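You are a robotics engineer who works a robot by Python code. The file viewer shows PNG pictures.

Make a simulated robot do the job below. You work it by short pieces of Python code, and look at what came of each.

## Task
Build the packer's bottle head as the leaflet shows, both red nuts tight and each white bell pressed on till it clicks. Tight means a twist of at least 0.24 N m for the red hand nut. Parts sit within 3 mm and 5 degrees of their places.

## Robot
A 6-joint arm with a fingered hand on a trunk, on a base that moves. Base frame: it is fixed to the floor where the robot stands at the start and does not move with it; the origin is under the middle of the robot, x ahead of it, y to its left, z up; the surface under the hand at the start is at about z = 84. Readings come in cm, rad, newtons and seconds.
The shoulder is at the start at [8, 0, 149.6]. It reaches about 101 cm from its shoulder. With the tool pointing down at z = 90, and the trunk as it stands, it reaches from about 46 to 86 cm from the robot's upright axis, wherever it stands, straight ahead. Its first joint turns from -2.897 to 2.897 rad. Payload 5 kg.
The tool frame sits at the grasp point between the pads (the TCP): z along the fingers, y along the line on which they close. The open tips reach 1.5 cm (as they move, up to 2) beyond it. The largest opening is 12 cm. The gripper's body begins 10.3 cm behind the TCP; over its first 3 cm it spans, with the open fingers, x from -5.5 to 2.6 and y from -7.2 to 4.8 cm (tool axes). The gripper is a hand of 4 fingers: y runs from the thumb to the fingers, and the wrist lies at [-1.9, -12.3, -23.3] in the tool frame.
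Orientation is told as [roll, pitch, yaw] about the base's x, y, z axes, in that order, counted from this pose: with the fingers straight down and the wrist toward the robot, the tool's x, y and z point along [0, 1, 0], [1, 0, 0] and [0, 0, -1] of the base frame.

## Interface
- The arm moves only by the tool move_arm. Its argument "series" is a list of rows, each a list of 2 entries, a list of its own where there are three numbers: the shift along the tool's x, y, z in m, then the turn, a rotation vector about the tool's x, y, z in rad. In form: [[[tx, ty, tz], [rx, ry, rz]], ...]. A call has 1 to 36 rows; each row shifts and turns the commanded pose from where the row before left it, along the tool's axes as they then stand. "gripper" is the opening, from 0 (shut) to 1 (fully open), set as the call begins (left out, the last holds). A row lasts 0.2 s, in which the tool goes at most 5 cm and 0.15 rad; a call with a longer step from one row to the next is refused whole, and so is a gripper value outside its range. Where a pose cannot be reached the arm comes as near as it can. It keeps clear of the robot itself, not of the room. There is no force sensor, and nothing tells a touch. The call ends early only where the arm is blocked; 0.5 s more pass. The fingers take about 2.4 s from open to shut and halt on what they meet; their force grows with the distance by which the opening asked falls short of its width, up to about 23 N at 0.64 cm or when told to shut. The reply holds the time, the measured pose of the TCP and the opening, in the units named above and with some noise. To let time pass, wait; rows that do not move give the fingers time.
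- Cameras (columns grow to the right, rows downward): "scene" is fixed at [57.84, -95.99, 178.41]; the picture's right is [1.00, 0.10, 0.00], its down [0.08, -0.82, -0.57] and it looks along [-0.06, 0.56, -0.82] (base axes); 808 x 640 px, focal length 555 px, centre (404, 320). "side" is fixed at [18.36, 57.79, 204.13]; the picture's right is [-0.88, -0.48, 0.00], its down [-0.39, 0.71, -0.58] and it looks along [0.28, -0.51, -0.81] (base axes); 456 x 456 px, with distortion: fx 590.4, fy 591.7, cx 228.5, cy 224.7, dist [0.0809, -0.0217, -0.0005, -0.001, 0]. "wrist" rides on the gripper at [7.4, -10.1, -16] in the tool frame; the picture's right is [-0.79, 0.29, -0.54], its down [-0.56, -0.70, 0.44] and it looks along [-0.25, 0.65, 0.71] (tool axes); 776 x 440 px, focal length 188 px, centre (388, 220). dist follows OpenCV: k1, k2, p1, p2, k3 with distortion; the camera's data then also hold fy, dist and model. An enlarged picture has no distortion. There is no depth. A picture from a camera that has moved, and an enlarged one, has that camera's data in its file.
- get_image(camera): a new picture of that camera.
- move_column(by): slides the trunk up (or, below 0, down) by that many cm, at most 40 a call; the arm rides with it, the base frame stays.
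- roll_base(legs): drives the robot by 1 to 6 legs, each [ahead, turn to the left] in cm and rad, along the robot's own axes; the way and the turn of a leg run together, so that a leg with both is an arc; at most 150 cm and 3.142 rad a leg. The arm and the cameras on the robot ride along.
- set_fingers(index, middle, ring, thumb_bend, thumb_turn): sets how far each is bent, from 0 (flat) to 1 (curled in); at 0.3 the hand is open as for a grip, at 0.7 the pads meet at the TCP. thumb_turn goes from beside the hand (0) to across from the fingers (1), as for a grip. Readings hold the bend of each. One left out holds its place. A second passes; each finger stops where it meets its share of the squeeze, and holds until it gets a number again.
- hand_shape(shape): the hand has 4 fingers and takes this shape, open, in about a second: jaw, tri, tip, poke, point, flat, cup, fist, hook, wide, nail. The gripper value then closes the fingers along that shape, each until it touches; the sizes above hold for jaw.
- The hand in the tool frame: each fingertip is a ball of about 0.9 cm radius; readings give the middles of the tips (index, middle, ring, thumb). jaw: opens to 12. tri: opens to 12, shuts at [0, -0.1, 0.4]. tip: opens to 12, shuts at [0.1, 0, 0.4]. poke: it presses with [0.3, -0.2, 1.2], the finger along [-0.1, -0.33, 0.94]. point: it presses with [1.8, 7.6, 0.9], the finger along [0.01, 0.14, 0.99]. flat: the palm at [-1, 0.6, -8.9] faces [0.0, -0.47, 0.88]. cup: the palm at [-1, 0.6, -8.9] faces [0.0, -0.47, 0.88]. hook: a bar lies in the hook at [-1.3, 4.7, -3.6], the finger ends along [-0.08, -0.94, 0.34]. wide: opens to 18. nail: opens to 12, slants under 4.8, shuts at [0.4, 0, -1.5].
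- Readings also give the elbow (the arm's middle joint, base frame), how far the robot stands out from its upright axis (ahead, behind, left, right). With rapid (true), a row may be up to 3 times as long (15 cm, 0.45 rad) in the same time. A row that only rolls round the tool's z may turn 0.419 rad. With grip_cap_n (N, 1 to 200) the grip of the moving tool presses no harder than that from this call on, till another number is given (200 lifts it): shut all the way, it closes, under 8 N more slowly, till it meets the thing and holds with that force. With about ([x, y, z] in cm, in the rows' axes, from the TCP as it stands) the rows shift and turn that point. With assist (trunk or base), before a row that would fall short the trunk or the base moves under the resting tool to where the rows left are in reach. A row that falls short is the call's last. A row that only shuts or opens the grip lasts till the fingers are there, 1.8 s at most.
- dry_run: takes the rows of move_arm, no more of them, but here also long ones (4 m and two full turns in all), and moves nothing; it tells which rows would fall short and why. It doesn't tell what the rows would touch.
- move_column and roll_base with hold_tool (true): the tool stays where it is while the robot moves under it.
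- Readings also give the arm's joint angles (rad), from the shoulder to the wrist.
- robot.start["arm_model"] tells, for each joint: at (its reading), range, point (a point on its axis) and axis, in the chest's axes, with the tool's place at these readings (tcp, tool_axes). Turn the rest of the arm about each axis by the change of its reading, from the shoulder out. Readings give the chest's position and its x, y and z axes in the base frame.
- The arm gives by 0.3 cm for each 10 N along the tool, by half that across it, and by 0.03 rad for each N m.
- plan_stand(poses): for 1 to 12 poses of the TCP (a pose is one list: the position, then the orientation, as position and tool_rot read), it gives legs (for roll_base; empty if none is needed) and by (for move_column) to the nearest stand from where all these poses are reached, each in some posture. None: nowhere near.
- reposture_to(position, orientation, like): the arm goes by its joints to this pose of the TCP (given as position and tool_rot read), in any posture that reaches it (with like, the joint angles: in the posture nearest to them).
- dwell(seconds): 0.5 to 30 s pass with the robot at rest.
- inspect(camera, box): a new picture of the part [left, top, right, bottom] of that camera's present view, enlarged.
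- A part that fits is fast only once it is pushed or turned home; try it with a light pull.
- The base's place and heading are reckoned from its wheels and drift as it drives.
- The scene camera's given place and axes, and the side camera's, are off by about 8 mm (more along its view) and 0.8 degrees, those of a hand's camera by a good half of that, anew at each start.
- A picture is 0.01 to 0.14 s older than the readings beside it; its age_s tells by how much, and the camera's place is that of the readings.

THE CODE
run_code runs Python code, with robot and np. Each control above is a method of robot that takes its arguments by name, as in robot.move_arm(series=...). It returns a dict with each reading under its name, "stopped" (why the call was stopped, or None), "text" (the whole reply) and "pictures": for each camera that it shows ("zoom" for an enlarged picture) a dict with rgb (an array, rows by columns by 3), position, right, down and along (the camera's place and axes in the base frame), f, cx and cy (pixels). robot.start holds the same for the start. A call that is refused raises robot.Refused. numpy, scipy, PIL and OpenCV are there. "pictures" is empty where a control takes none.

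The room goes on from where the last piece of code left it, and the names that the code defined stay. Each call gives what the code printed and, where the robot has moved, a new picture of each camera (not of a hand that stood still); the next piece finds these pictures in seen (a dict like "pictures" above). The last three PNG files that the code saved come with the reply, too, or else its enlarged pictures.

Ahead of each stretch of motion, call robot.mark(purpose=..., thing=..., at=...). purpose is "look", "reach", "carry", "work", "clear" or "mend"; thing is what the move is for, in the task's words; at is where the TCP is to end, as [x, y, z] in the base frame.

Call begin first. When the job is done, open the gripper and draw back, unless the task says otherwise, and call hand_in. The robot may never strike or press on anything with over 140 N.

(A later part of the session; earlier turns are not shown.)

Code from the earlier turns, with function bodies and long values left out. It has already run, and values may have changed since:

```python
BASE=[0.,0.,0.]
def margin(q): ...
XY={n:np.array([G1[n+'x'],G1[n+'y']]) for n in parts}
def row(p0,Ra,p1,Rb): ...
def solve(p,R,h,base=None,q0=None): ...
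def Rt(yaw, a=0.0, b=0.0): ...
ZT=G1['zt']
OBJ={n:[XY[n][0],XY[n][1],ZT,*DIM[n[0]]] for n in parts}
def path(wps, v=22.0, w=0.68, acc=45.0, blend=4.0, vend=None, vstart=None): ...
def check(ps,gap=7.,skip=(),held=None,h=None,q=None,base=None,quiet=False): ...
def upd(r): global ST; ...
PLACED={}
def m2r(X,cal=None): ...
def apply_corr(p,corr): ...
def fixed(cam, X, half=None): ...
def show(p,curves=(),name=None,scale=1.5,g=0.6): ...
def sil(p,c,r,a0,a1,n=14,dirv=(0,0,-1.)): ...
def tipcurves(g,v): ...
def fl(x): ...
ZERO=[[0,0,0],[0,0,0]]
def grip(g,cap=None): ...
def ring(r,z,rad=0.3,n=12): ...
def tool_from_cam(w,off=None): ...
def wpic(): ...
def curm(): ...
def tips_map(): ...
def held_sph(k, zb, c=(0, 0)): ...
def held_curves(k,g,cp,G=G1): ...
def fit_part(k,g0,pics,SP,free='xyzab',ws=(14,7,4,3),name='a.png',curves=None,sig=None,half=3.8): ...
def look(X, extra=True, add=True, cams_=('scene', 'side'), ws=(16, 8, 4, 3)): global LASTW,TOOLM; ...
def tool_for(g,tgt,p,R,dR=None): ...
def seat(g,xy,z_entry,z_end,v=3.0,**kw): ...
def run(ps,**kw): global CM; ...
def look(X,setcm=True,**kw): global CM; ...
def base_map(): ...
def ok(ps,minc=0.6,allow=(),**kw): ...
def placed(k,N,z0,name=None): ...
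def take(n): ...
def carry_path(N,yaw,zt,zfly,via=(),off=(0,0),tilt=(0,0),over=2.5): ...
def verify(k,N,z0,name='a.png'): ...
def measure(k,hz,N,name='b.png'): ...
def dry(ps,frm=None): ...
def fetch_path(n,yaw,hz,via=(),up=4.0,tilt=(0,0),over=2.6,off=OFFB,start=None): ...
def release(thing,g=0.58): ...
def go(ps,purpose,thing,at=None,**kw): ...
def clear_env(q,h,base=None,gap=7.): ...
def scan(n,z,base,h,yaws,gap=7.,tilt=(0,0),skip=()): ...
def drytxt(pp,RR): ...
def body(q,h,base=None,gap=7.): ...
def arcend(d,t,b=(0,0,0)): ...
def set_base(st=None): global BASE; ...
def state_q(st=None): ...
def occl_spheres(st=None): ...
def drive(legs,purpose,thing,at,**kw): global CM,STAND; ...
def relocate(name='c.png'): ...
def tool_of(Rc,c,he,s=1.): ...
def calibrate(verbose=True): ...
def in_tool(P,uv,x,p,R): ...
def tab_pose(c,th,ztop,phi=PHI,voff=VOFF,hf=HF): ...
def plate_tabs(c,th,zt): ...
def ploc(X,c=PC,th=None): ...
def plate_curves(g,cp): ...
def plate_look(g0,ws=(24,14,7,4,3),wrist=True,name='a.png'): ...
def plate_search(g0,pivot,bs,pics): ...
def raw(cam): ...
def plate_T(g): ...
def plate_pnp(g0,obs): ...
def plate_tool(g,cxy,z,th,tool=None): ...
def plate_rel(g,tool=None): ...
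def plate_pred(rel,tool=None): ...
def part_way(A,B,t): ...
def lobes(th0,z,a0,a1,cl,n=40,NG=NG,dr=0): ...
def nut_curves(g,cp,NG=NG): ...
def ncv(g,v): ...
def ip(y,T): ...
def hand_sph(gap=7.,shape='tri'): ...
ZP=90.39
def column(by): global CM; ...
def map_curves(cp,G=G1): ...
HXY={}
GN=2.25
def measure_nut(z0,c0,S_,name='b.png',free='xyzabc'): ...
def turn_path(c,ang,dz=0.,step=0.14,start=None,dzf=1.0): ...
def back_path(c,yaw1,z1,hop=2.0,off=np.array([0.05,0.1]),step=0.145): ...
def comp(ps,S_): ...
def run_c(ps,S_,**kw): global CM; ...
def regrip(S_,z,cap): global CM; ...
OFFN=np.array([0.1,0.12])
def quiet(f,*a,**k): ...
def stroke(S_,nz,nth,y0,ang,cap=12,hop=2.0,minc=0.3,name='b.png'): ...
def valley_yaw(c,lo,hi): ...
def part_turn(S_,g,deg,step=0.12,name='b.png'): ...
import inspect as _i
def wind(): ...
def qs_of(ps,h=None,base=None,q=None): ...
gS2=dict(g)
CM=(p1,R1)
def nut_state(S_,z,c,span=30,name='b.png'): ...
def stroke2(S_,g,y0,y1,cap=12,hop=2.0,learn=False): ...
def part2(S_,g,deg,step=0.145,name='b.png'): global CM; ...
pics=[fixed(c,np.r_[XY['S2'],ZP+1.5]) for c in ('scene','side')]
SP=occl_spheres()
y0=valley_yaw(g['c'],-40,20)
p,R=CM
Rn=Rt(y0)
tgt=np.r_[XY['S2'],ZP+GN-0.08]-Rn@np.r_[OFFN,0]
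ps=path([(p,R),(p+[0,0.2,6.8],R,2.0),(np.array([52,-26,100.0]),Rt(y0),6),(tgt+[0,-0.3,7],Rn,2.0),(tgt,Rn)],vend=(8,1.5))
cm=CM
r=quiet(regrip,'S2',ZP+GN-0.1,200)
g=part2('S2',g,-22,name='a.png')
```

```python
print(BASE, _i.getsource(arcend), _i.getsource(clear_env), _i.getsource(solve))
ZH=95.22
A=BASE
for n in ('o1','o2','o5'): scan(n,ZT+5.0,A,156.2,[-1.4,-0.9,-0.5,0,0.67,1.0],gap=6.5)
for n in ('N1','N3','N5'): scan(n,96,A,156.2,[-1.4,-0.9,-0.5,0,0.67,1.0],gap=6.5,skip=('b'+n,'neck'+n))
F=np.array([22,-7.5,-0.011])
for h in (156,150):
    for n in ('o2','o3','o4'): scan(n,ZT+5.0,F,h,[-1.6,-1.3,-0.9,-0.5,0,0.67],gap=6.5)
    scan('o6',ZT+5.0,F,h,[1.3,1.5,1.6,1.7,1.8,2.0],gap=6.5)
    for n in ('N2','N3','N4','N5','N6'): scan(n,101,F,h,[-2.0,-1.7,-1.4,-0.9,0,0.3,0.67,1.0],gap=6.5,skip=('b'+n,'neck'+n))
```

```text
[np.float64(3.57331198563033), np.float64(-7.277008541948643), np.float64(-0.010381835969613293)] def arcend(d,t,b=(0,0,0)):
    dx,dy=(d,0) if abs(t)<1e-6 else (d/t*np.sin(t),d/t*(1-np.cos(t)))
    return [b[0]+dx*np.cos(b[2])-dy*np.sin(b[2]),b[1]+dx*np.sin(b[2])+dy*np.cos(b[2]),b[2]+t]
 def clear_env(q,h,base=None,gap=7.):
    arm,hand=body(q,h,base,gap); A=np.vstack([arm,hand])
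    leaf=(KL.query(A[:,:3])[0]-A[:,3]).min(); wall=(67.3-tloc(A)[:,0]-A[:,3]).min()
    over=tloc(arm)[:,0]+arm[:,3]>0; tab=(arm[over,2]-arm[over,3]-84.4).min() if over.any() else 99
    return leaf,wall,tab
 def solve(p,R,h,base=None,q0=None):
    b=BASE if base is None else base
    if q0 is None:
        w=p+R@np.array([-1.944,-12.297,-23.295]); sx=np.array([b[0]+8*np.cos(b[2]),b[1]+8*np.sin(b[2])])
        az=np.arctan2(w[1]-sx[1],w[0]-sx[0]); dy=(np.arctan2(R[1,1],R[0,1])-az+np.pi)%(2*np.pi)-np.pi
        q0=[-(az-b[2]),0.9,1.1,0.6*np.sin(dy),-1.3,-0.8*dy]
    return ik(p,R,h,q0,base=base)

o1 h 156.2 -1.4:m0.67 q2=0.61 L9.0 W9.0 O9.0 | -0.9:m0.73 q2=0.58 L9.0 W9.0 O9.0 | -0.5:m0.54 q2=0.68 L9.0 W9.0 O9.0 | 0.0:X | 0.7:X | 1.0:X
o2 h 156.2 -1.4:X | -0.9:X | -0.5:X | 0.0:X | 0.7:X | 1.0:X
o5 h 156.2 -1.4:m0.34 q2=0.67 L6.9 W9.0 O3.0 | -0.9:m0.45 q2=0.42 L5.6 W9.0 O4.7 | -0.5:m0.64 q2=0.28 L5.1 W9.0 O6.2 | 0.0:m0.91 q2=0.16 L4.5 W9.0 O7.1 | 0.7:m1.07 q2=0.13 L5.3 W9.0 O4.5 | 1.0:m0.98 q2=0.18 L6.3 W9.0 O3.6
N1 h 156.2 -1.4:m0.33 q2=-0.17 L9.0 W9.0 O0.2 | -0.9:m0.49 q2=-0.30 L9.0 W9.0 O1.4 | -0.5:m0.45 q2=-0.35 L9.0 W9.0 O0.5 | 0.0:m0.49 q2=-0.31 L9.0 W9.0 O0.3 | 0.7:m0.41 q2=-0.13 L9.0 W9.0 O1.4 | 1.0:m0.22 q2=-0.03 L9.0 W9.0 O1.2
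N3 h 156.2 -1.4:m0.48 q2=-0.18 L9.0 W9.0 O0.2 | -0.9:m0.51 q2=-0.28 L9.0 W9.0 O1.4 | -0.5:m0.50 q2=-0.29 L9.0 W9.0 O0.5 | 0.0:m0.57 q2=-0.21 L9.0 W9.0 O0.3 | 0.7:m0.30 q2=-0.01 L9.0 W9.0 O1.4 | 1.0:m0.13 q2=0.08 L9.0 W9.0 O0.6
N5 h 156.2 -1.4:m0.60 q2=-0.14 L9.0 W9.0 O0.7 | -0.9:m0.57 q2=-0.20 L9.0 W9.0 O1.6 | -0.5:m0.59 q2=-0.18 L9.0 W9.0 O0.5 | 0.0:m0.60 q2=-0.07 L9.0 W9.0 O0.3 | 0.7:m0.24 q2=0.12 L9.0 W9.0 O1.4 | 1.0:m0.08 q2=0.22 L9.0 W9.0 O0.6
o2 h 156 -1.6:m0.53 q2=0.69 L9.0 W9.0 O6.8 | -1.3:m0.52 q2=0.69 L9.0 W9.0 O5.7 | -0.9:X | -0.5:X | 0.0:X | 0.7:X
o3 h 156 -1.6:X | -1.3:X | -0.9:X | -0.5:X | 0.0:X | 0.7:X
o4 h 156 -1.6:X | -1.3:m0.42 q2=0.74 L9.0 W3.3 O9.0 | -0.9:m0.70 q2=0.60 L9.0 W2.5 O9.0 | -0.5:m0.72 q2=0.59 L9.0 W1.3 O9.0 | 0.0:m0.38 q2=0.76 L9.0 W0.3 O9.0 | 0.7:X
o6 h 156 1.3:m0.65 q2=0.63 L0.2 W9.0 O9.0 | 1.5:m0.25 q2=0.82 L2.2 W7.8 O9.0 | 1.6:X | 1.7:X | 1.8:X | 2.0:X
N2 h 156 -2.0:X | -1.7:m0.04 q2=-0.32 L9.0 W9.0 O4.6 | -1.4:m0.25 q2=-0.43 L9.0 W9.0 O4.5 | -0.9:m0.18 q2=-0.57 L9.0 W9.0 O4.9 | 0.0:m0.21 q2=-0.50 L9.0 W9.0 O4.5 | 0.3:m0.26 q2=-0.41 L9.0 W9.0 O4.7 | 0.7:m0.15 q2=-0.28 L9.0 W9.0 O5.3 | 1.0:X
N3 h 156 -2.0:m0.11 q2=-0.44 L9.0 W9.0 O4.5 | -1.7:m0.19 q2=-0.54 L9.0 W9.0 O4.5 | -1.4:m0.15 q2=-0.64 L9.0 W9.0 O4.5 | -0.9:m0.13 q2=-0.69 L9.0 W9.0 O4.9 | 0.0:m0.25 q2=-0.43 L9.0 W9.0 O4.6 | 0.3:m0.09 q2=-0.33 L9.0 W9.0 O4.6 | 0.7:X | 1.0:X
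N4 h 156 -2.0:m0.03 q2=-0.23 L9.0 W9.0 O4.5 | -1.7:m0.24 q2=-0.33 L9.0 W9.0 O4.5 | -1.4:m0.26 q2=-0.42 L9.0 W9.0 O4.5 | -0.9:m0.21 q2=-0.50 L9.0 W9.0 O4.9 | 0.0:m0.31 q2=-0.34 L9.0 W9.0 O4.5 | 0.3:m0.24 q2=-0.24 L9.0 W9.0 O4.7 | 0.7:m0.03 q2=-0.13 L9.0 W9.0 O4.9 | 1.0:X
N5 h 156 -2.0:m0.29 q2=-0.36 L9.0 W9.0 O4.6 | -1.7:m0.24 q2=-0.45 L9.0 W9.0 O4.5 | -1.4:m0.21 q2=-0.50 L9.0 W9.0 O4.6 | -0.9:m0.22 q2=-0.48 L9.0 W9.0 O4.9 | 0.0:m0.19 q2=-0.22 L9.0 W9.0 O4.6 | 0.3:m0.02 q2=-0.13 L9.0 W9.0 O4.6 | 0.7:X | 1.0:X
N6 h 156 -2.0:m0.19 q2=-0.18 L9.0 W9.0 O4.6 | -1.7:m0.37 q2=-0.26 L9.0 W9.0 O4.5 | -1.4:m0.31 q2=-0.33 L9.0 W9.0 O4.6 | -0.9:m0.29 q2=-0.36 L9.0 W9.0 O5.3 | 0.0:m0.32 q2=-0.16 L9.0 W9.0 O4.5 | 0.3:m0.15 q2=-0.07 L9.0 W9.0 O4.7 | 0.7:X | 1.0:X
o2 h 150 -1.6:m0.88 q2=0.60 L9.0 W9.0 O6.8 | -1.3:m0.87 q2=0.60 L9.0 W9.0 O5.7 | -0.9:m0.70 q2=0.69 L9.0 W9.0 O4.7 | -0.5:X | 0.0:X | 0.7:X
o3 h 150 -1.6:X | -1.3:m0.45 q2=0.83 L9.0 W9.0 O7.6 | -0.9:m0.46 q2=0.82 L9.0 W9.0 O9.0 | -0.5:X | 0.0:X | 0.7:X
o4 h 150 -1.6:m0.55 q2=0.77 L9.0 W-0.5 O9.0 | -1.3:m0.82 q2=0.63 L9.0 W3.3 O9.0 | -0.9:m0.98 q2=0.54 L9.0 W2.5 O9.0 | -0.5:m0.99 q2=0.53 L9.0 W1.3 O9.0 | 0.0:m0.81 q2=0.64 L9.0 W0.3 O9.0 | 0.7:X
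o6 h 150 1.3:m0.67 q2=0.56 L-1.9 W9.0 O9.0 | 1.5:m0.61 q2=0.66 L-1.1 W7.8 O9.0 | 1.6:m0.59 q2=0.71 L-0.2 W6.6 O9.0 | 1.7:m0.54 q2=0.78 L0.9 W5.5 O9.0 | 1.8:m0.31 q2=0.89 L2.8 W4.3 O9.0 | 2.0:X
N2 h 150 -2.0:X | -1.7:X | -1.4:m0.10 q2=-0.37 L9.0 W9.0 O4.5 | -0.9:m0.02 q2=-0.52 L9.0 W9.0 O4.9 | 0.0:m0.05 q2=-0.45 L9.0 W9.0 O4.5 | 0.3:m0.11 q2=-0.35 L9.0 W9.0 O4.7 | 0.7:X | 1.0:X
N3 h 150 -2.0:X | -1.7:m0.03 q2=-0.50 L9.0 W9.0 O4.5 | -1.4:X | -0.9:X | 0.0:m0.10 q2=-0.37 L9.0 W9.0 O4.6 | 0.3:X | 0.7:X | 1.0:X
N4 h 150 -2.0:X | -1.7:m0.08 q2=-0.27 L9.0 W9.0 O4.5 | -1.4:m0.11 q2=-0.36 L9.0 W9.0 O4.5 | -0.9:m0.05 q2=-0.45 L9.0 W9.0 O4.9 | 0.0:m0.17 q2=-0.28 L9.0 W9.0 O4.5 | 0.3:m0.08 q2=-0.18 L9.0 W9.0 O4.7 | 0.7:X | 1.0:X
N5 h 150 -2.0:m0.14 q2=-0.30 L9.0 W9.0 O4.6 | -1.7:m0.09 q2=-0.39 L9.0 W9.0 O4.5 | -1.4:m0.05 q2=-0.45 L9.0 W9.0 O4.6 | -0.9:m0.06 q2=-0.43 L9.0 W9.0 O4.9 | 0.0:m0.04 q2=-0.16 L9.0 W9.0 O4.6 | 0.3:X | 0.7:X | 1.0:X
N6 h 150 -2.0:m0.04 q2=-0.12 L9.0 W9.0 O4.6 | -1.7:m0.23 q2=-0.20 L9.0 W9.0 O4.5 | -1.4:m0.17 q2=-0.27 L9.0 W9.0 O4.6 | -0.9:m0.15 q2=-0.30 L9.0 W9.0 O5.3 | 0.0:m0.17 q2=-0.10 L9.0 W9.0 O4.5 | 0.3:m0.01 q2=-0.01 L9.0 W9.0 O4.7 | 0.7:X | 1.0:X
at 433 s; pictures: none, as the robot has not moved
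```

```python
def pose_score(xy,z,yaw,h,base,tilt=(0,0),env=True):
    q,e=solve(np.r_[xy,z],Rt(yaw,*tilt),h,base)
    if e>0.02: return -1
    s=min(margin(q),(q[1]+0.30)*2.0)
    if env:
        c=clear_env(q,h,base,6.5); s=min(s,c[0]/10,c[1]/10)
    return s
def best_yaw(xy,zs,h,base,yaws,env=True):
    sc=[(min(pose_score(xy,z,y,h,base,env=env and z<92) for z in zs),y) for y in yaws]; return max(sc)
# o6
for b in ([22,-7.5,0],[24,-7.5,0],[23,-4,0.3],[23,-11,-0.35],[21,-11,-0.35]):
    print(b,['%.1f:%.2f'%(y,pose_score(XY['o6'],ZT+5,y,156.2,b)) for y in (1.4,1.5,1.6,1.7,1.8,1.9)])
for b in ([12,-7.5,0],[15,-7.5,0],[14,-10,-0.5],[17,-12,-0.6]):
  for h in (150,145,140):
    out=[]
    for n in ('o2','o3','o4','w2','w3','w1'):
        s,y=best_yaw(XY[n],[ZT+(5 if n[0]=='o' else 2.3)],h,b,[-1.5,-1.2,-0.9,-0.6,-0.3],env=n in('o4','w3')); out.append('%s %.2f@%.1f'%(n,s,y))
    for n in ('N2','N4','N6','N5','N3'):
        s,y=best_yaw(XY[n],[96,103],h,b,[-1.7,-1.4,-1.15,-0.9,0,0.35,0.67],env=False); out.append('%s %.2f@%.1f'%(n,s,y))
    print(b,h,' | '.join(out))
```

```text
[22, -7.5, 0] ['1.4:0.12', '1.5:-1.00', '1.6:-1.00', '1.7:-1.00', '1.8:-1.00', '1.9:-1.00']
[24, -7.5, 0] ['1.4:0.05', '1.5:0.13', '1.6:0.25', '1.7:-1.00', '1.8:-1.00', '1.9:-1.00']
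[23, -4, 0.3] ['1.4:0.09', '1.5:0.22', '1.6:-1.00', '1.7:-1.00', '1.8:-1.00', '1.9:-1.00']
[23, -11, -0.35] ['1.4:0.12', '1.5:-1.00', '1.6:-1.00', '1.7:-1.00', '1.8:-1.00', '1.9:-1.00']
[21, -11, -0.35] ['1.4:-1.00', '1.5:-1.00', '1.6:-1.00', '1.7:-1.00', '1.8:-1.00', '1.9:-1.00']
[12, -7.5, 0] 150 o2 0.61@-1.2 | o3 -1.00@-0.3 | o4 -1.00@-0.3 | w2 -1.00@-0.3 | w3 0.19@-0.3 | w1 1.07@-1.2 | N2 0.22@0.3 | N4 0.26@0.0 | N6 0.28@-1.1 | N5 0.15@0.0 | N3 0.04@0.3
[12, -7.5, 0] 145 o2 0.85@-1.2 | o3 -1.00@-0.3 | o4 0.25@-0.9 | w2 -1.00@-0.3 | w3 0.19@-0.3 | w1 0.92@-1.2 | N2 0.08@0.3 | N4 0.15@0.0 | N6 0.19@-1.1 | N5 0.05@-1.4 | N3 0.03@0.0
[12, -7.5, 0] 140 o2 0.92@-1.2 | o3 -1.00@-0.3 | o4 0.36@-1.2 | w2 -1.00@-0.3 | w3 0.19@-0.3 | w1 0.78@-1.2 | N2 -1.00@0.7 | N4 0.01@-0.9 | N6 0.08@-0.9 | N5 -1.00@0.7 | N3 -1.00@0.7
[15, -7.5, 0] 150 o2 0.72@-1.5 | o3 -1.00@-0.3 | o4 0.25@-0.9 | w2 -1.00@-0.3 | w3 0.19@-0.3 | w1 1.05@-1.2 | N2 0.10@0.3 | N4 0.16@0.0 | N6 0.26@-1.4 | N5 0.11@0.0 | N3 -0.10@-1.7
[15, -7.5, 0] 145 o2 0.93@-1.5 | o3 -1.00@-0.3 | o4 0.36@-1.2 | w2 -1.00@-0.3 | w3 0.19@-0.3 | w1 0.90@-1.2 | N2 0.05@0.3 | N4 0.12@0.0 | N6 0.13@-1.1 | N5 0.01@-1.7 | N3 -1.00@0.7
[15, -7.5, 0] 140 o2 0.89@-1.2 | o3 0.54@-0.9 | o4 0.36@-1.2 | w2 -1.00@-0.3 | w3 0.19@-0.3 | w1 0.77@-1.2 | N2 -1.00@0.7 | N4 -1.00@0.7 | N6 0.04@-0.9 | N5 -1.00@0.7 | N3 -1.00@0.7
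[14, -10, -0.5] 150 o2 1.06@-1.2 | o3 -1.00@-0.3 | o4 0.25@-0.9 | w2 -1.00@-0.3 | w3 0.20@-0.6 | w1 0.99@-1.2 | N2 0.14@0.7 | N4 0.19@0.3 | N6 0.25@0.0 | N5 -0.02@0.0 | N3 -0.12@0.3
[14, -10, -0.5] 145 o2 0.92@-1.2 | o3 0.67@-0.9 | o4 0.36@-1.2 | w2 -1.00@-0.3 | w3 0.21@-0.6 | w1 0.85@-1.2 | N2 0.05@0.3 | N4 0.05@0.0 | N6 0.12@0.0 | N5 0.03@0.0 | N3 -1.00@0.7
[14, -10, -0.5] 140 o2 0.78@-1.2 | o3 0.86@-0.9 | o4 0.36@-1.2 | w2 0.64@-0.9 | w3 0.21@-0.6 | w1 0.71@-1.2 | N2 -1.00@0.7 | N4 -1.00@0.7 | N6 -1.00@0.7 | N5 -1.00@0.7 | N3 -1.00@0.7
[17, -12, -0.6] 150 o2 1.00@-1.2 | o3 0.76@-0.9 | o4 0.36@-1.2 | w2 0.40@-0.9 | w3 0.22@-0.6 | w1 0.88@-0.9 | N2 0.01@0.7 | N4 0.03@0.7 | N6 0.09@0.3 | N5 -0.19@-1.7 | N3 -0.33@0.3
[17, -12, -0.6] 145 o2 0.86@-1.2 | o3 0.96@-0.9 | o4 0.36@-1.2 | w2 0.74@-0.9 | w3 0.22@-0.6 | w1 0.82@-1.2 | N2 0.01@0.7 | N4 0.05@0.3 | N6 0.07@0.0 | N5 -1.00@0.7 | N3 -1.00@0.7
[17, -12, -0.6] 140 o2 0.72@-1.2 | o3 0.88@-0.6 | o4 0.36@-1.2 | w2 0.93@-0.9 | w3 0.22@-0.6 | w1 0.68@-1.2 | N2 -1.00@0.7 | N4 -1.00@0.7 | N6 -1.00@0.7 | N5 -1.00@0.7 | N3 -1.00@0.7
at 433 s; pictures: none, as the robot has not moved
```

```python
release('red nut',0.345)
gS2=nut_state('S2',g['z'],g['c'],span=4,name=None)
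# fresh measure of the housings now that the plate is clamped
pics=None; SP=occl_spheres()
for N in ('N1','N2','N3','N4','N5','N6'):
    pics=[fixed(c,np.r_[XY[N],93.5]) for c in ('scene','side')]
    gg=quiet(fit_part,'b',dict(x=HXY[N][0],y=HXY[N][1],z=89.395,a=0,b=0),pics,SP,name=None,free='xyz',ws=(6,4,3))
    print(N,np.round([gg['x'],gg['y'],gg['z']],3),np.round(np.array([gg['x'],gg['y']])-HXY[N],3),np.round(np.array([gg['x'],gg['y']])-XY[N],3))
OFFO=np.array([0.,-0.15]); HO=5.0
p,R=CM; Rn=Rt(-0.94); tgt=np.r_[XY['o1'],ZT+HO]-Rn@np.r_[OFFO,0]
ps=path([(p,R),(p+[0.2,-0.3,4.6],R,2.0),(tgt+[0,0,7.0],Rn,3),(tgt+[0,0,4.2],Rn)])
ok(ps,gap=4.1,skip=('S2','nS2'),minc=0.2); dry(ps)
```

```text
t 434.2 stopped None pos [47.8, -40.68, 92.15] rot [0.006, 0.0, -0.96] gap 4.28 h 156.23 tips [[1.13, 3.0, 0.46], [-1.11, 3.03, 0.47], [-3.25, -0.7, -6.6], [-0.08, -3.1, 0.34]]
above -0.038 dc -1.2 off [-0.01  0.01] stud in tool [0.015 0.096 2.287] rpy [ 0.002 -0.003 -0.96 ]
N1 [ 46.275 -17.578  89.381] [-0.007 -0.002] [-0.02  -0.005]
N2 [ 54.249 -18.505  89.386] [-0.001  0.   ] [ 0.043 -0.046]
N3 [ 45.399 -25.485  89.384] [ 0.031 -0.006] [-0.01  -0.001]
N4 [ 53.264 -26.346  89.385] [-0.001  0.007] [-0.056  0.023]
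N5 [ 44.275 -32.456  90.494] [-0.232  0.916] [-0.248  0.938]
N6 [ 52.453 -34.254  89.37 ] [ 0.028 -0.016] [0.02  0.026]
rows 9 ik err 0.00 margin 0.74 dq 0.18 q [ 0.9   0.53  0.96 -0.02 -0.85  0.04] [('neckN5', (0.1, 0)), ('bN5', (0.2, 0)), ('plate', (0.8, 0)), ('base', (1.7, 0)), ('o1', (2.8, 9))]
Traceback (most recent call last):
  File "code109", line 12, in <module>
    ok(ps,gap=4.1,skip=('S2','nS2'),minc=0.2); dry(ps)
    ~~^^^^^^^^^^^^^^^^^^^^^^^^^^^^^^^^^^^^^^^
  File "code23", line 21, in ok
    assert ee<0.05 and mm>0.06 and not bad,(ee,mm,bad)
           ^^^^^^^^^^^^^^^^^^^^^^^^^^^^^^^
AssertionError: (np.float64(0.0001422531974165685), np.float64(0.7437900749351838), {'neckN5': (0.1, 0)})
at 434 s; pictures: scene, wrist, side, 1524_zoom.png, 1525_zoom.png, 1526_zoom.png
```

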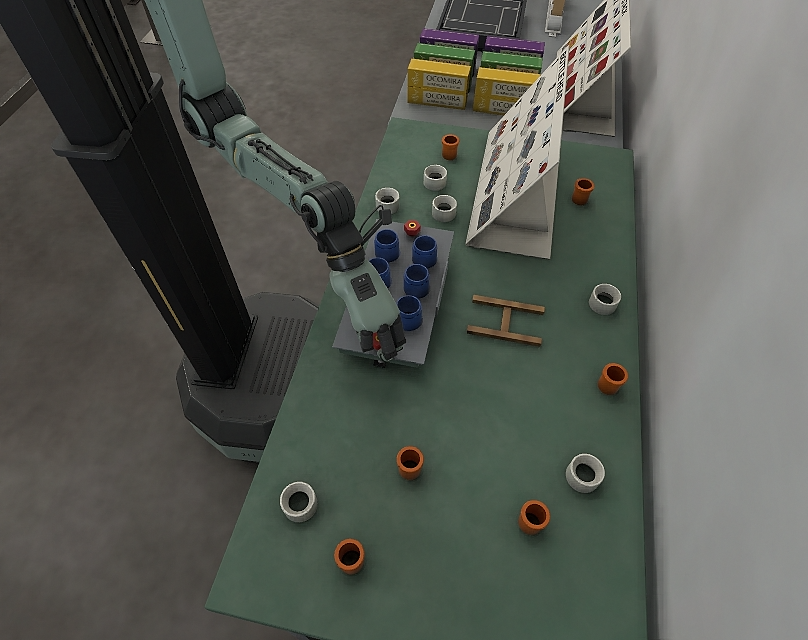

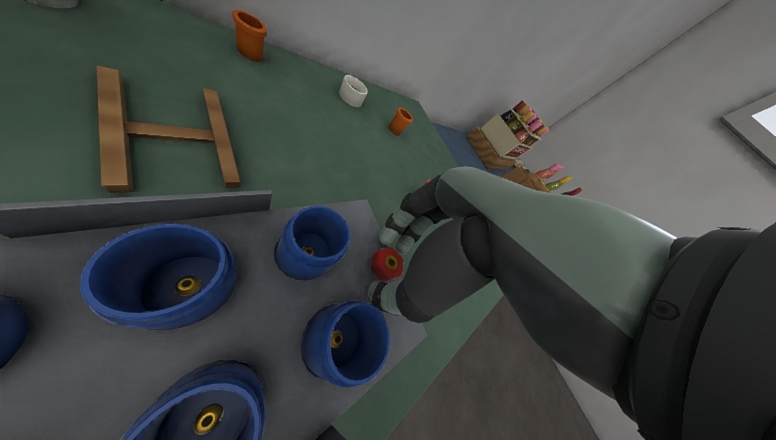

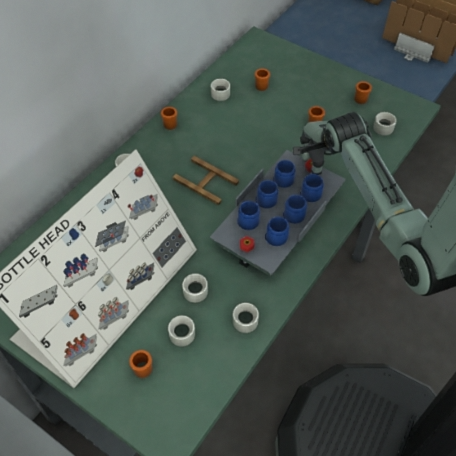

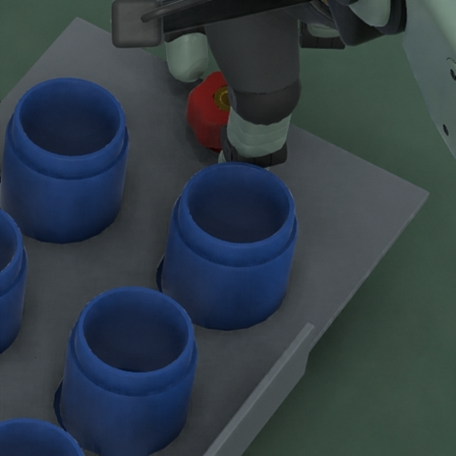

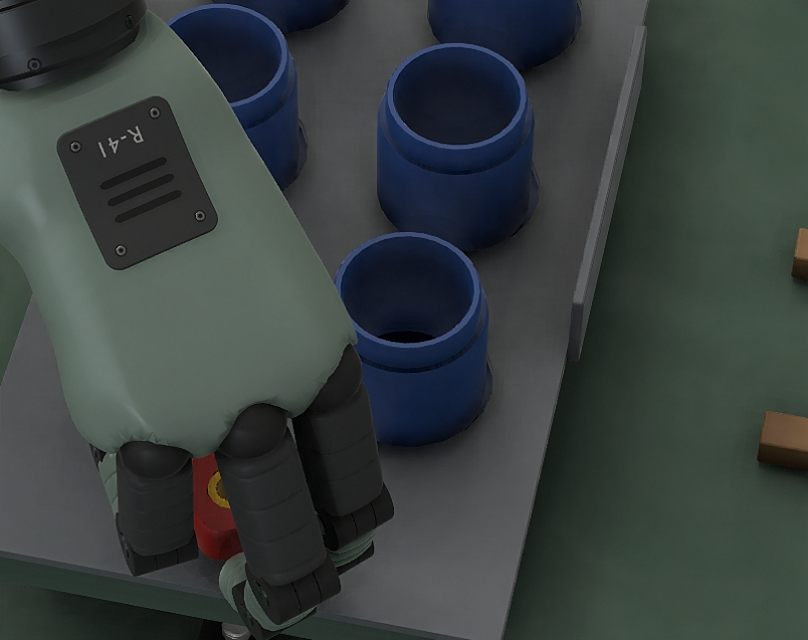

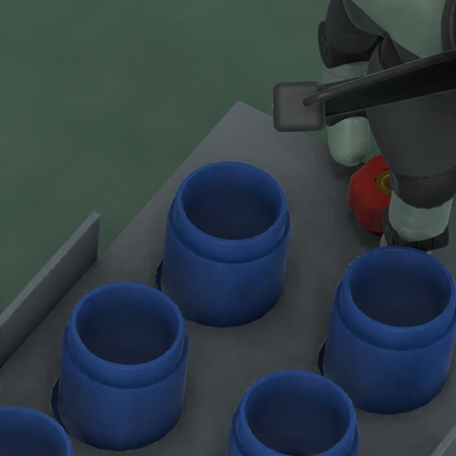

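```python
HXY['N3']=np.array([45.39,-25.482]); HXY['N6']=np.array([52.438,-34.245])
NXY={N:XY[N].copy() for N in HXY}
for N in HXY: XY[N]=np.array(HXY[N],float)
ok(ps,gap=4.1,skip=('S2','nS2'),minc=0.05); assert dry(ps)
r=go(ps,'reach','orange liner',at=tgt)
pics,SP=look(np.r_[XY['o1'],ZT+3])
g=fit_part('o',dict(x=XY['o1'][0],y=XY['o1'][1],z=ZT,a=0,b=0),pics,SP,name='a.png',free='xyz',ws=(6,4,3))
```

```text
rows 9 ik err 0.00 margin 0.74 dq 0.18 q [ 0.9   0.53  0.96 -0.02 -0.85  0.04] [('neckN5', (0.1, 0)), ('bN5', (0.2, 0)), ('plate', (0.8, 0)), ('base', (1.7, 0)), ('o1', (2.8, 9))]
dry: every row is in reach
t 436.4 stopped None pos [55.59, -62.32, 92.94] rot [0.001, 0.004, -0.94] gap 4.2 h 156.23 tips [[1.13, 3.0, 0.46], [-1.11, 3.03, 0.47], [-3.27, -0.75, -6.48], [-0.03, -3.1, 0.3]]
wrist fit 224 inliers 219 median 0.14 corr [-0.068  0.001  0.075  0.001 -0.002  0.001] sd [0.014 0.013 0.005]
cal {'t': [0.0166, 0.2842, 0.3739], 'r': [0.0, -0.0005, 0.0037], 's': 0.9948, 'he': [0.0228, -0.3647, 0.3514, 0.0047, 0.0045, -0.0062]} rms 0.59
tool [ 55.604 -61.813  93.421] [-0.002  0.003 -0.938] cmd-tool [ 0.013 -0.013  0.206] [-0.002 -0.004 -0.002]
fit {'x': 55.528, 'y': -61.726, 'z': 84.395, 'a': 0, 'b': 0} n [0, 76, 81] inl 154 med 0.15 sd [0.003 0.008 0.011]
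at 436 s; pictures: scene, wrist, side, a.png
```

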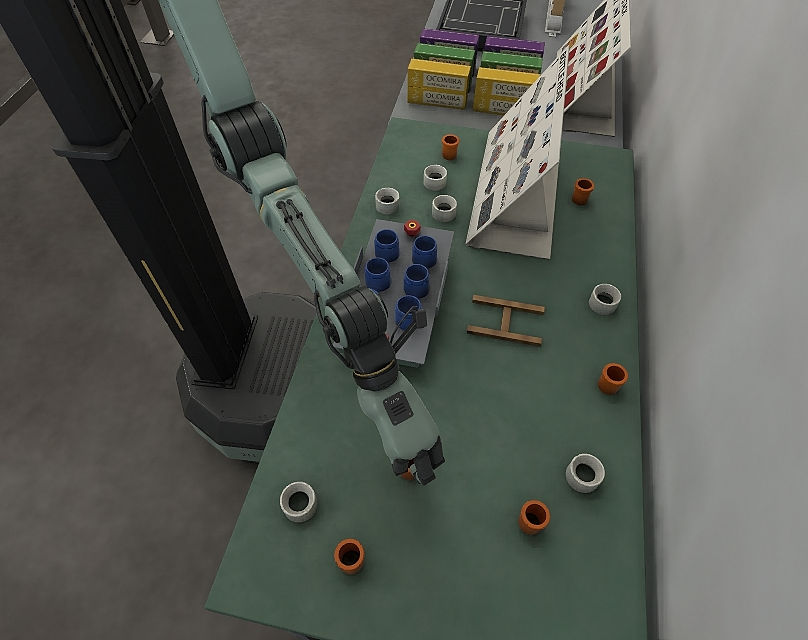

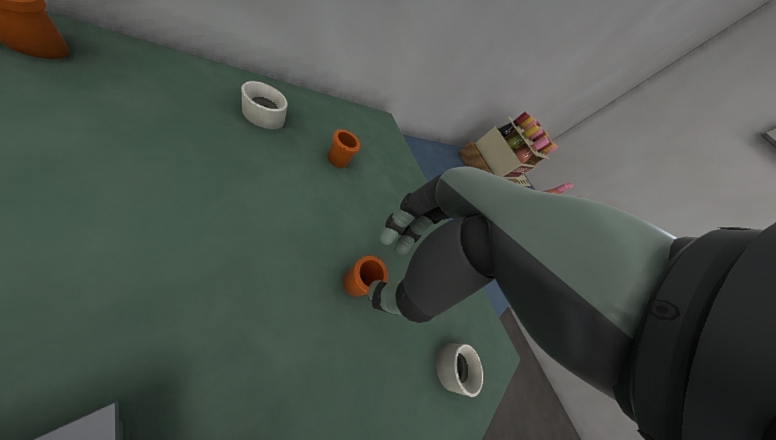

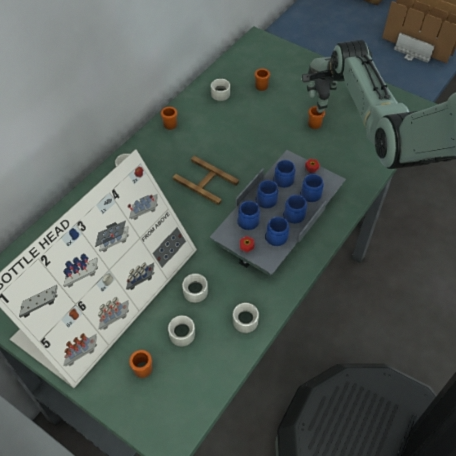

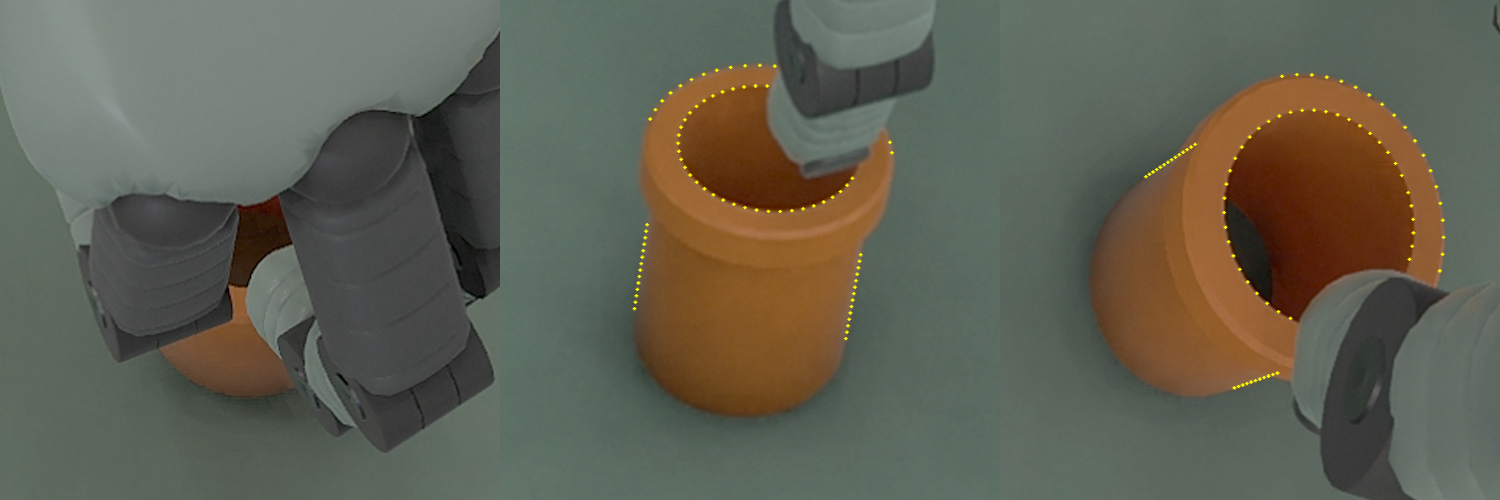

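```python
p,R=CM
ps=path([(p,R),(tgt,Rn)],v=5,acc=15)
r=go(ps,'reach','orange liner',gripper=0.52)
def centre_grip(n,yaw,hz,off,cap,tol=0.12):
    global CM
    quiet(look,np.r_[XY[n],ZT+3],cams_=()); p,R=CM; R1=Rt(yaw); p1=np.r_[XY[n],ZT+hz]-R1@np.r_[off,0]; print('correction',p1-p)
    if abs(p1[2]-p[2])>0.25 or np.linalg.norm(p1-p)>0.45: rows=[row(p,R,p1,R1),ZERO]
    else: rows=[row(p,R,p1,R1),ZERO]
    r=upd(robot.move_arm(series=rows,gripper=0.0,grip_cap_n=cap)); CM=(p1,R1); take(n); return r
r=centre_grip('o1',-0.94,HO,OFFO,9)
g=measure('o',HO,'N3')
```

```text
t 437.8 stopped None pos [55.83, -62.12, 88.9] rot [-0.001, 0.002, -0.94] gap 6.07 h 156.23 tips [[1.1, 4.03, 0.4], [-1.15, 4.02, 0.54], [-3.27, -0.75, -6.48], [-0.07, -4.03, 0.26]]
correction [-0.113 -0.129  0.091]
t 438.7 stopped None pos [55.61, -62.28, 88.99] rot [0.009, -0.001, -0.949] gap 4.61 h 156.23 tips [[1.1, 3.12, 0.49], [-1.14, 2.98, 0.5], [-3.27, -0.75, -6.48], [-0.08, -3.26, 0.25]]
wrist fit 182 inliers 175 median 0.17 corr [-0.     0.04   0.135  0.003 -0.003 -0.001] sd [0.016 0.021 0.004]
cal {'t': [0.0158, 0.2847, 0.3708], 'r': [0.0, -0.0005, 0.0037], 's': 0.9948, 'he': [0.0227, -0.3643, 0.3514, 0.0047, 0.0045, -0.0062]} rms 0.60
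tool [ 55.578 -61.816  89.444] [ 0.005 -0.003 -0.947] cmd-tool [ 0.038 -0.011 -0.017] [-0.001  0.006  0.007]
fit {'x': 55.537, 'y': -61.756, 'z': 84.377, 'a': 0.001, 'b': 0.002} n [0, 52, 81] inl 125 med 0.21 sd [0.007 0.026 0.015 0.003 0.002]
target [ 45.39  -25.482] in tool [-0.025 -0.087  5.068]
at 439 s; pictures: scene, wrist, side, b.png
```

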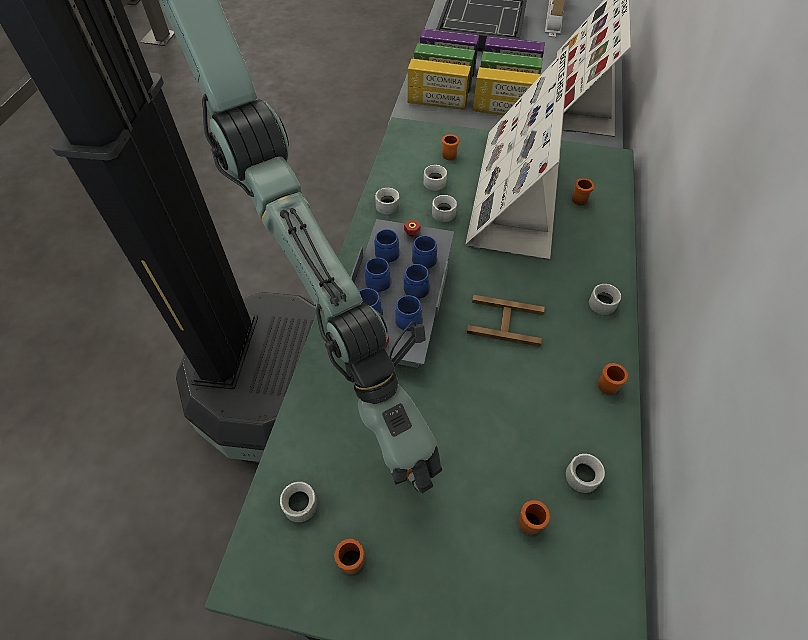

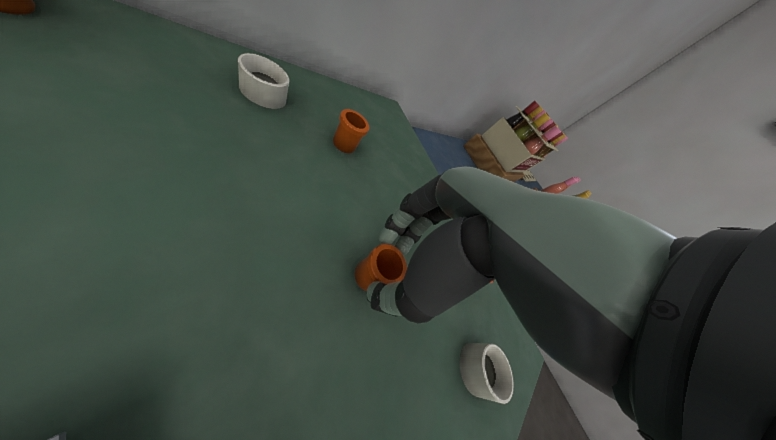

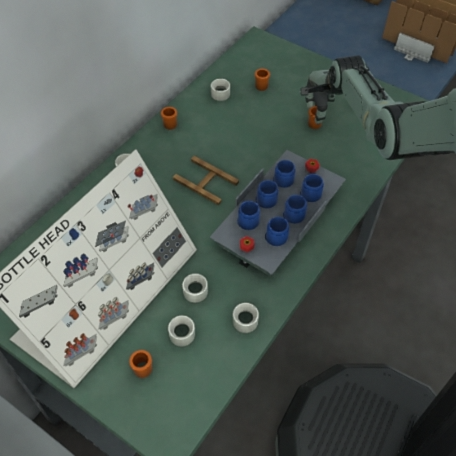

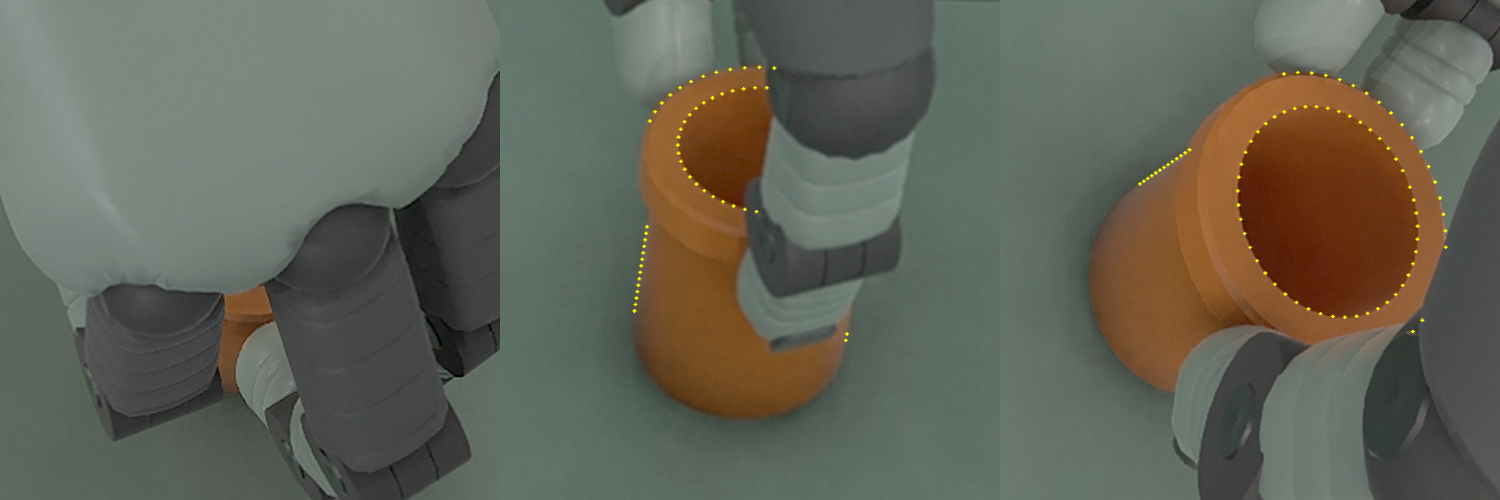

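```python
r=robot.get_image(camera='wrist'); print(r['t'],r['finger_gap'],r['fingertips'])
for yaw in (-1.4,-1.25,-1.1):
    ps=carry_path('N3',yaw,ZH+0.8+5.05,103.0,off=(0,-0.1))
    print(yaw,np.round(qs_of(ps)[:,1].min(),2)); check(ps,gap=4.4,held=held_sph('o',5.05)); 
    check([(np.r_[XY['N3'],95.95]-Rt(yaw)@np.r_[0,-0.1,0],Rt(yaw))],gap=5.8,skip=('bN3','neckN3'),q=qs_of(ps)[-1,:6])
```

```text
Traceback (most recent call last):
  File "code112", line 1, in <module>
    r=robot.get_image(camera='wrist'); print(r['t'],r['finger_gap'],r['fingertips'])
                                             ~^^^^^
KeyError: 't'
at 439 s; pictures: none, as the robot has not moved
```

```python
print(r['text'], list(r.keys()))
for yaw in (-1.4,-1.25,-1.1):
    ps=carry_path('N3',yaw,ZH+0.8+5.05,103.0,off=(0,-0.1))
    print(yaw,np.round(qs_of(ps)[:,1].min(),2)); check(ps,gap=4.4,held=held_sph('o',5.05)); 
    check([(np.r_[XY['N3'],95.95]-Rt(yaw)@np.r_[0,-0.1,0],Rt(yaw))],gap=5.8,skip=('bN3','neckN3'),q=qs_of(ps)[-1,:6])
print(robot.dry_run(series=[ZERO])['text'])
```

```text
taken ['stopped', 'text', 'taken', 'pictures']
-1.4 -0.16
rows 14 ik err 0.00 margin 0.33 dq 0.18 q [ 0.2  -0.16  2.1  -0.6  -1.65  1.06] [('held-neckN3', (0.8, 14)), ('held-bN3', (1.9, 14)), ('held-neckN6', (3.1, 10)), ('held-neckN5', (3.2, 11)), ('table', (3.6, 0))]
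rows 0 ik err 0.00 margin 0.49 dq 0.00 q [ 0.2  -0.18  1.97 -0.59 -1.52  1.14] [('neckN5', (0.4, 0)), ('bN5', (1.0, 0)), ('neckN1', (1.0, 0)), ('bN1', (1.3, 0)), ('tab-1', (3.3, 0))]
-1.25 -0.2
rows 14 ik err 0.00 margin 0.40 dq 0.18 q [ 0.23 -0.2   2.13 -0.53 -1.55  0.91] [('held-neckN3', (0.8, 14)), ('held-bN3', (1.9, 14)), ('held-neckN6', (3.1, 10)), ('held-neckN5', (3.2, 11)), ('table', (3.6, 0))]
rows 0 ik err 0.00 margin 0.57 dq 0.00 q [ 0.23 -0.22  2.   -0.54 -1.42  0.99] [('neckN5', (0.5, 0)), ('bN5', (1.1, 0)), ('neckN1', (1.4, 0)), ('bN1', (1.6, 0)), ('neckN4', (2.9, 0))]
-1.1 -0.23
rows 14 ik err 0.00 margin 0.38 dq 0.18 q [ 0.28 -0.23  2.16 -0.45 -1.46  0.75] [('held-neckN3', (0.8, 14)), ('held-bN3', (1.9, 14)), ('held-neckN6', (3.1, 10)), ('held-neckN5', (3.2, 11)), ('held-neckN4', (3.5, 14))]
rows 0 ik err 0.00 margin 0.54 dq 0.00 q [ 0.28 -0.25  2.02 -0.47 -1.32  0.82] [('neckN5', (0.8, 0)), ('bN5', (1.3, 0)), ('neckN1', (1.8, 0)), ('bN1', (2.0, 0)), ('bN4', (2.4, 0))]
every row is in reach
fingertips at the last pose, as now bent (base frame): [[58.2, -63.8, 88.6], [56.4, -65.1, 88.6], [52.5, -63.5, 95.6], [53.8, -59.6, 88.7]]
at 439 s; pictures: scene, wrist, side
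```

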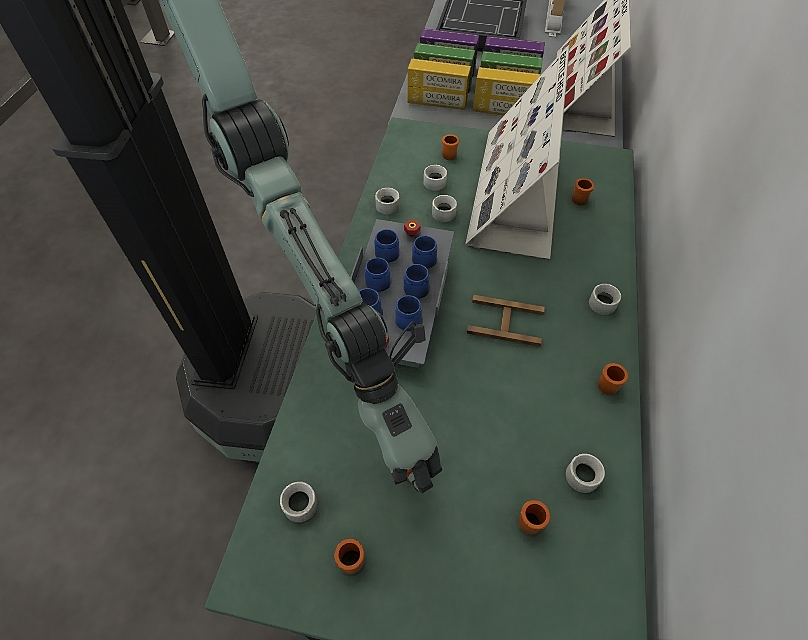

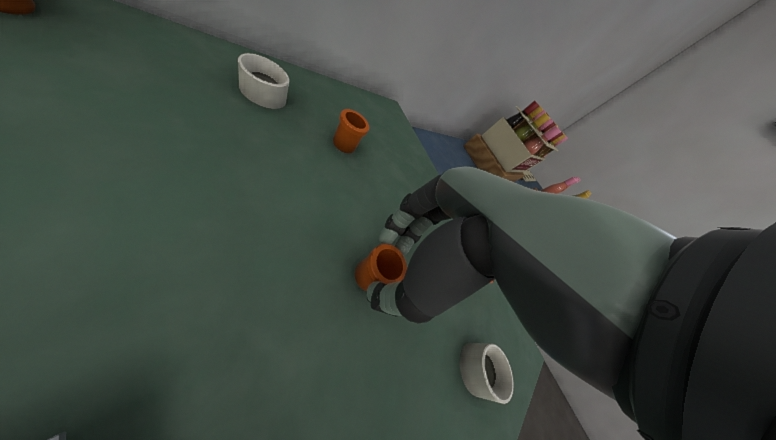

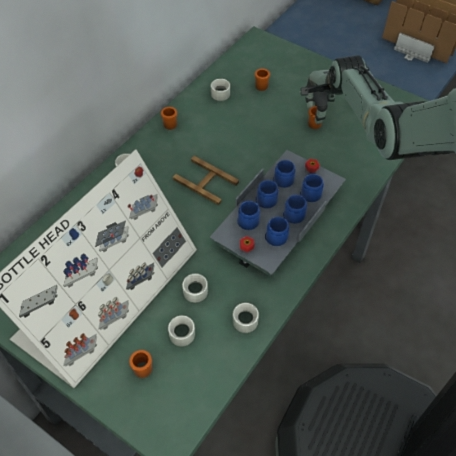

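```python
ps=carry_path('N3',-1.1,ZH+0.8+5.05,102.5,off=(0,-0.1)); ps=[ps[0]]+ps
ok(ps,gap=4.4,held=held_sph('o',5.05)); assert dry(ps)
r=go(ps,'carry','orange liner',at=np.r_[XY['N3'],95.95])
g=measure('o',5.05,'N3')
```

```text
rows 15 ik err 0.00 margin 0.38 dq 0.18 q [ 0.28 -0.23  2.16 -0.45 -1.46  0.75] [('held-neckN3', (0.8, 15)), ('held-bN3', (1.9, 15)), ('held-neckN5', (3.0, 11)), ('held-neckN6', (3.0, 11)), ('held-neckN4', (3.5, 15))]
dry: every row is in reach
t 442.3 stopped None pos [45.43, -26.06, 100.81] rot [-0.005, -0.001, -1.097] gap 3.64 h 156.23 tips [[1.14, 2.51, 0.49], [-1.12, 2.74, 0.5], [-3.25, -0.5, -7.79], [0.07, -3.13, 0.41]]
wrist fit 508 inliers 433 median 0.22 corr [ 0.023  0.031  0.026  0.    -0.002 -0.002] sd [0.004 0.005 0.005]
cal {'t': [0.0154, 0.2843, 0.3705], 'r': [0.0, -0.0005, 0.0037], 's': 0.9948, 'he': [0.0231, -0.3641, 0.3518, 0.0047, 0.0044, -0.0062]} rms 0.60
tool [ 45.298 -25.831 101.242] [-0.007 -0.003 -1.097] cmd-tool [ 0.138  0.26  -0.172] [ 0.006 -0.005 -0.003]
fit {'x': 45.234, 'y': -25.698, 'z': 96.18, 'a': 0.0, 'b': 0.008} n [27, 48, 79] inl 151 med 0.19 sd [0.004 0.014 0.006 0.002 0.001]
target [ 45.39  -25.482] in tool [ 0.037 -0.162  5.061]
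at 442 s; pictures: scene, wrist, side, b.png
```

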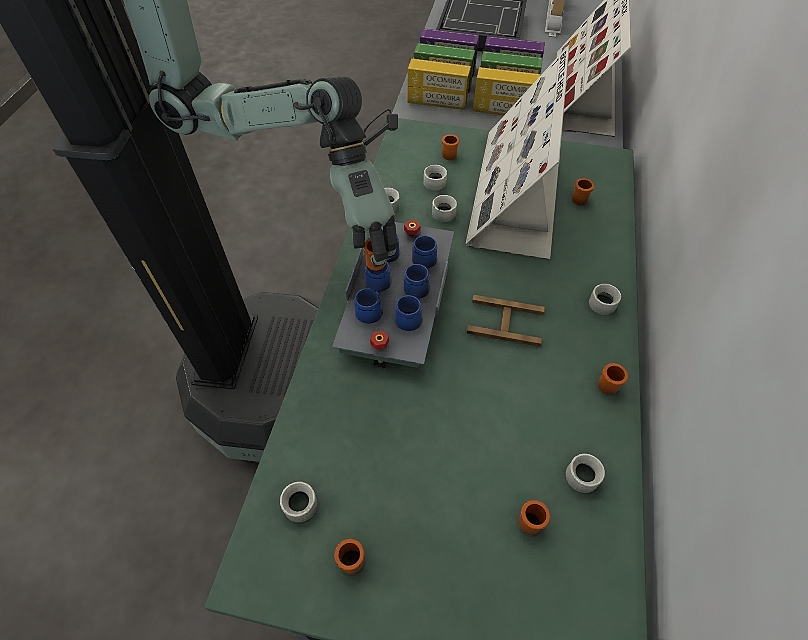

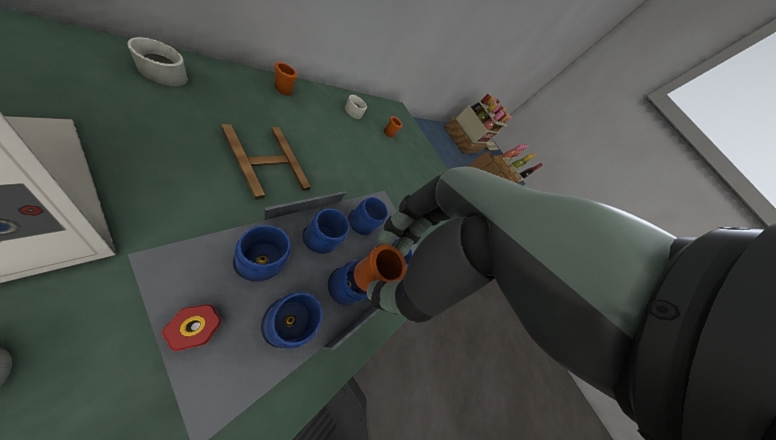

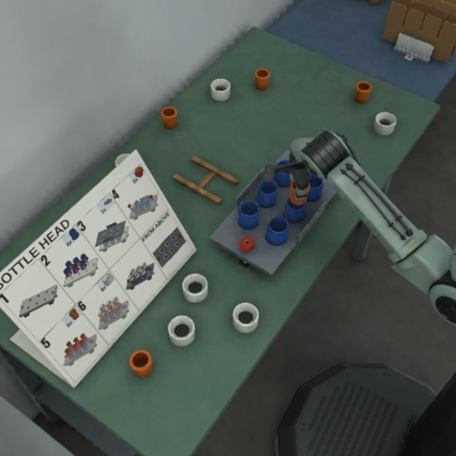

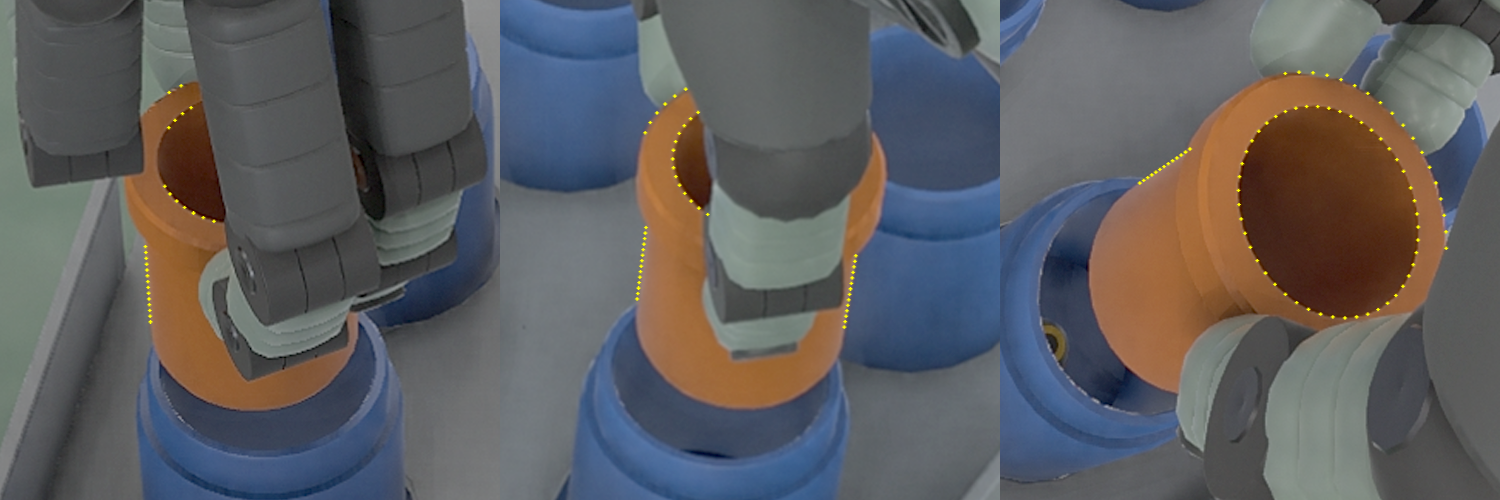

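```python
r=seat(g,XY['N3'],95.55,91.05,v=4.5)
def drop_landmark(N):
    PLACED.pop('b'+N,None)
drop_landmark('N3')
g=verify('o','N3',90.92); print('tool',TOOLM[0], 'cmd',CM[0])
```

```text
t 444.1 stopped None pos [45.71, -25.71, 95.6] rot [0.003, -0.002, -1.098] gap 3.59 h 156.23 tips [[1.14, 2.51, 0.49], [-1.12, 2.74, 0.5], [-3.25, -0.5, -7.79], [0.07, -3.13, 0.41]]
wrist fit 447 inliers 382 median 0.21 corr [-0.016  0.084  0.06   0.     0.     0.   ] sd [0.004 0.003 0.004]
cal {'t': [0.0146, 0.2843, 0.3688], 'r': [0.0, -0.0005, 0.0037], 's': 0.9949, 'he': [0.0237, -0.3638, 0.352, 0.0047, 0.0044, -0.0062]} rms 0.60
tool [ 45.438 -25.536  96.061] [ 0.001 -0.005 -1.097] cmd-tool [-0.025 -0.076  0.05 ] [-0.002 -0.    -0.   ]
fit {'x': 45.551, 'y': -25.364, 'z': 91.016, 'a': 0.005, 'b': -0.028} n [19, 40, 71] inl 95 med 0.36 sd [0.012 0.018 0.007 0.004 0.003]
OFF N3 [0.161 0.118 0.096] tilt deg 1.65
tool [ 45.438 -25.536  96.061] cmd [ 45.413 -25.613  96.112]
at 444 s; pictures: scene, wrist, side, a.png
```

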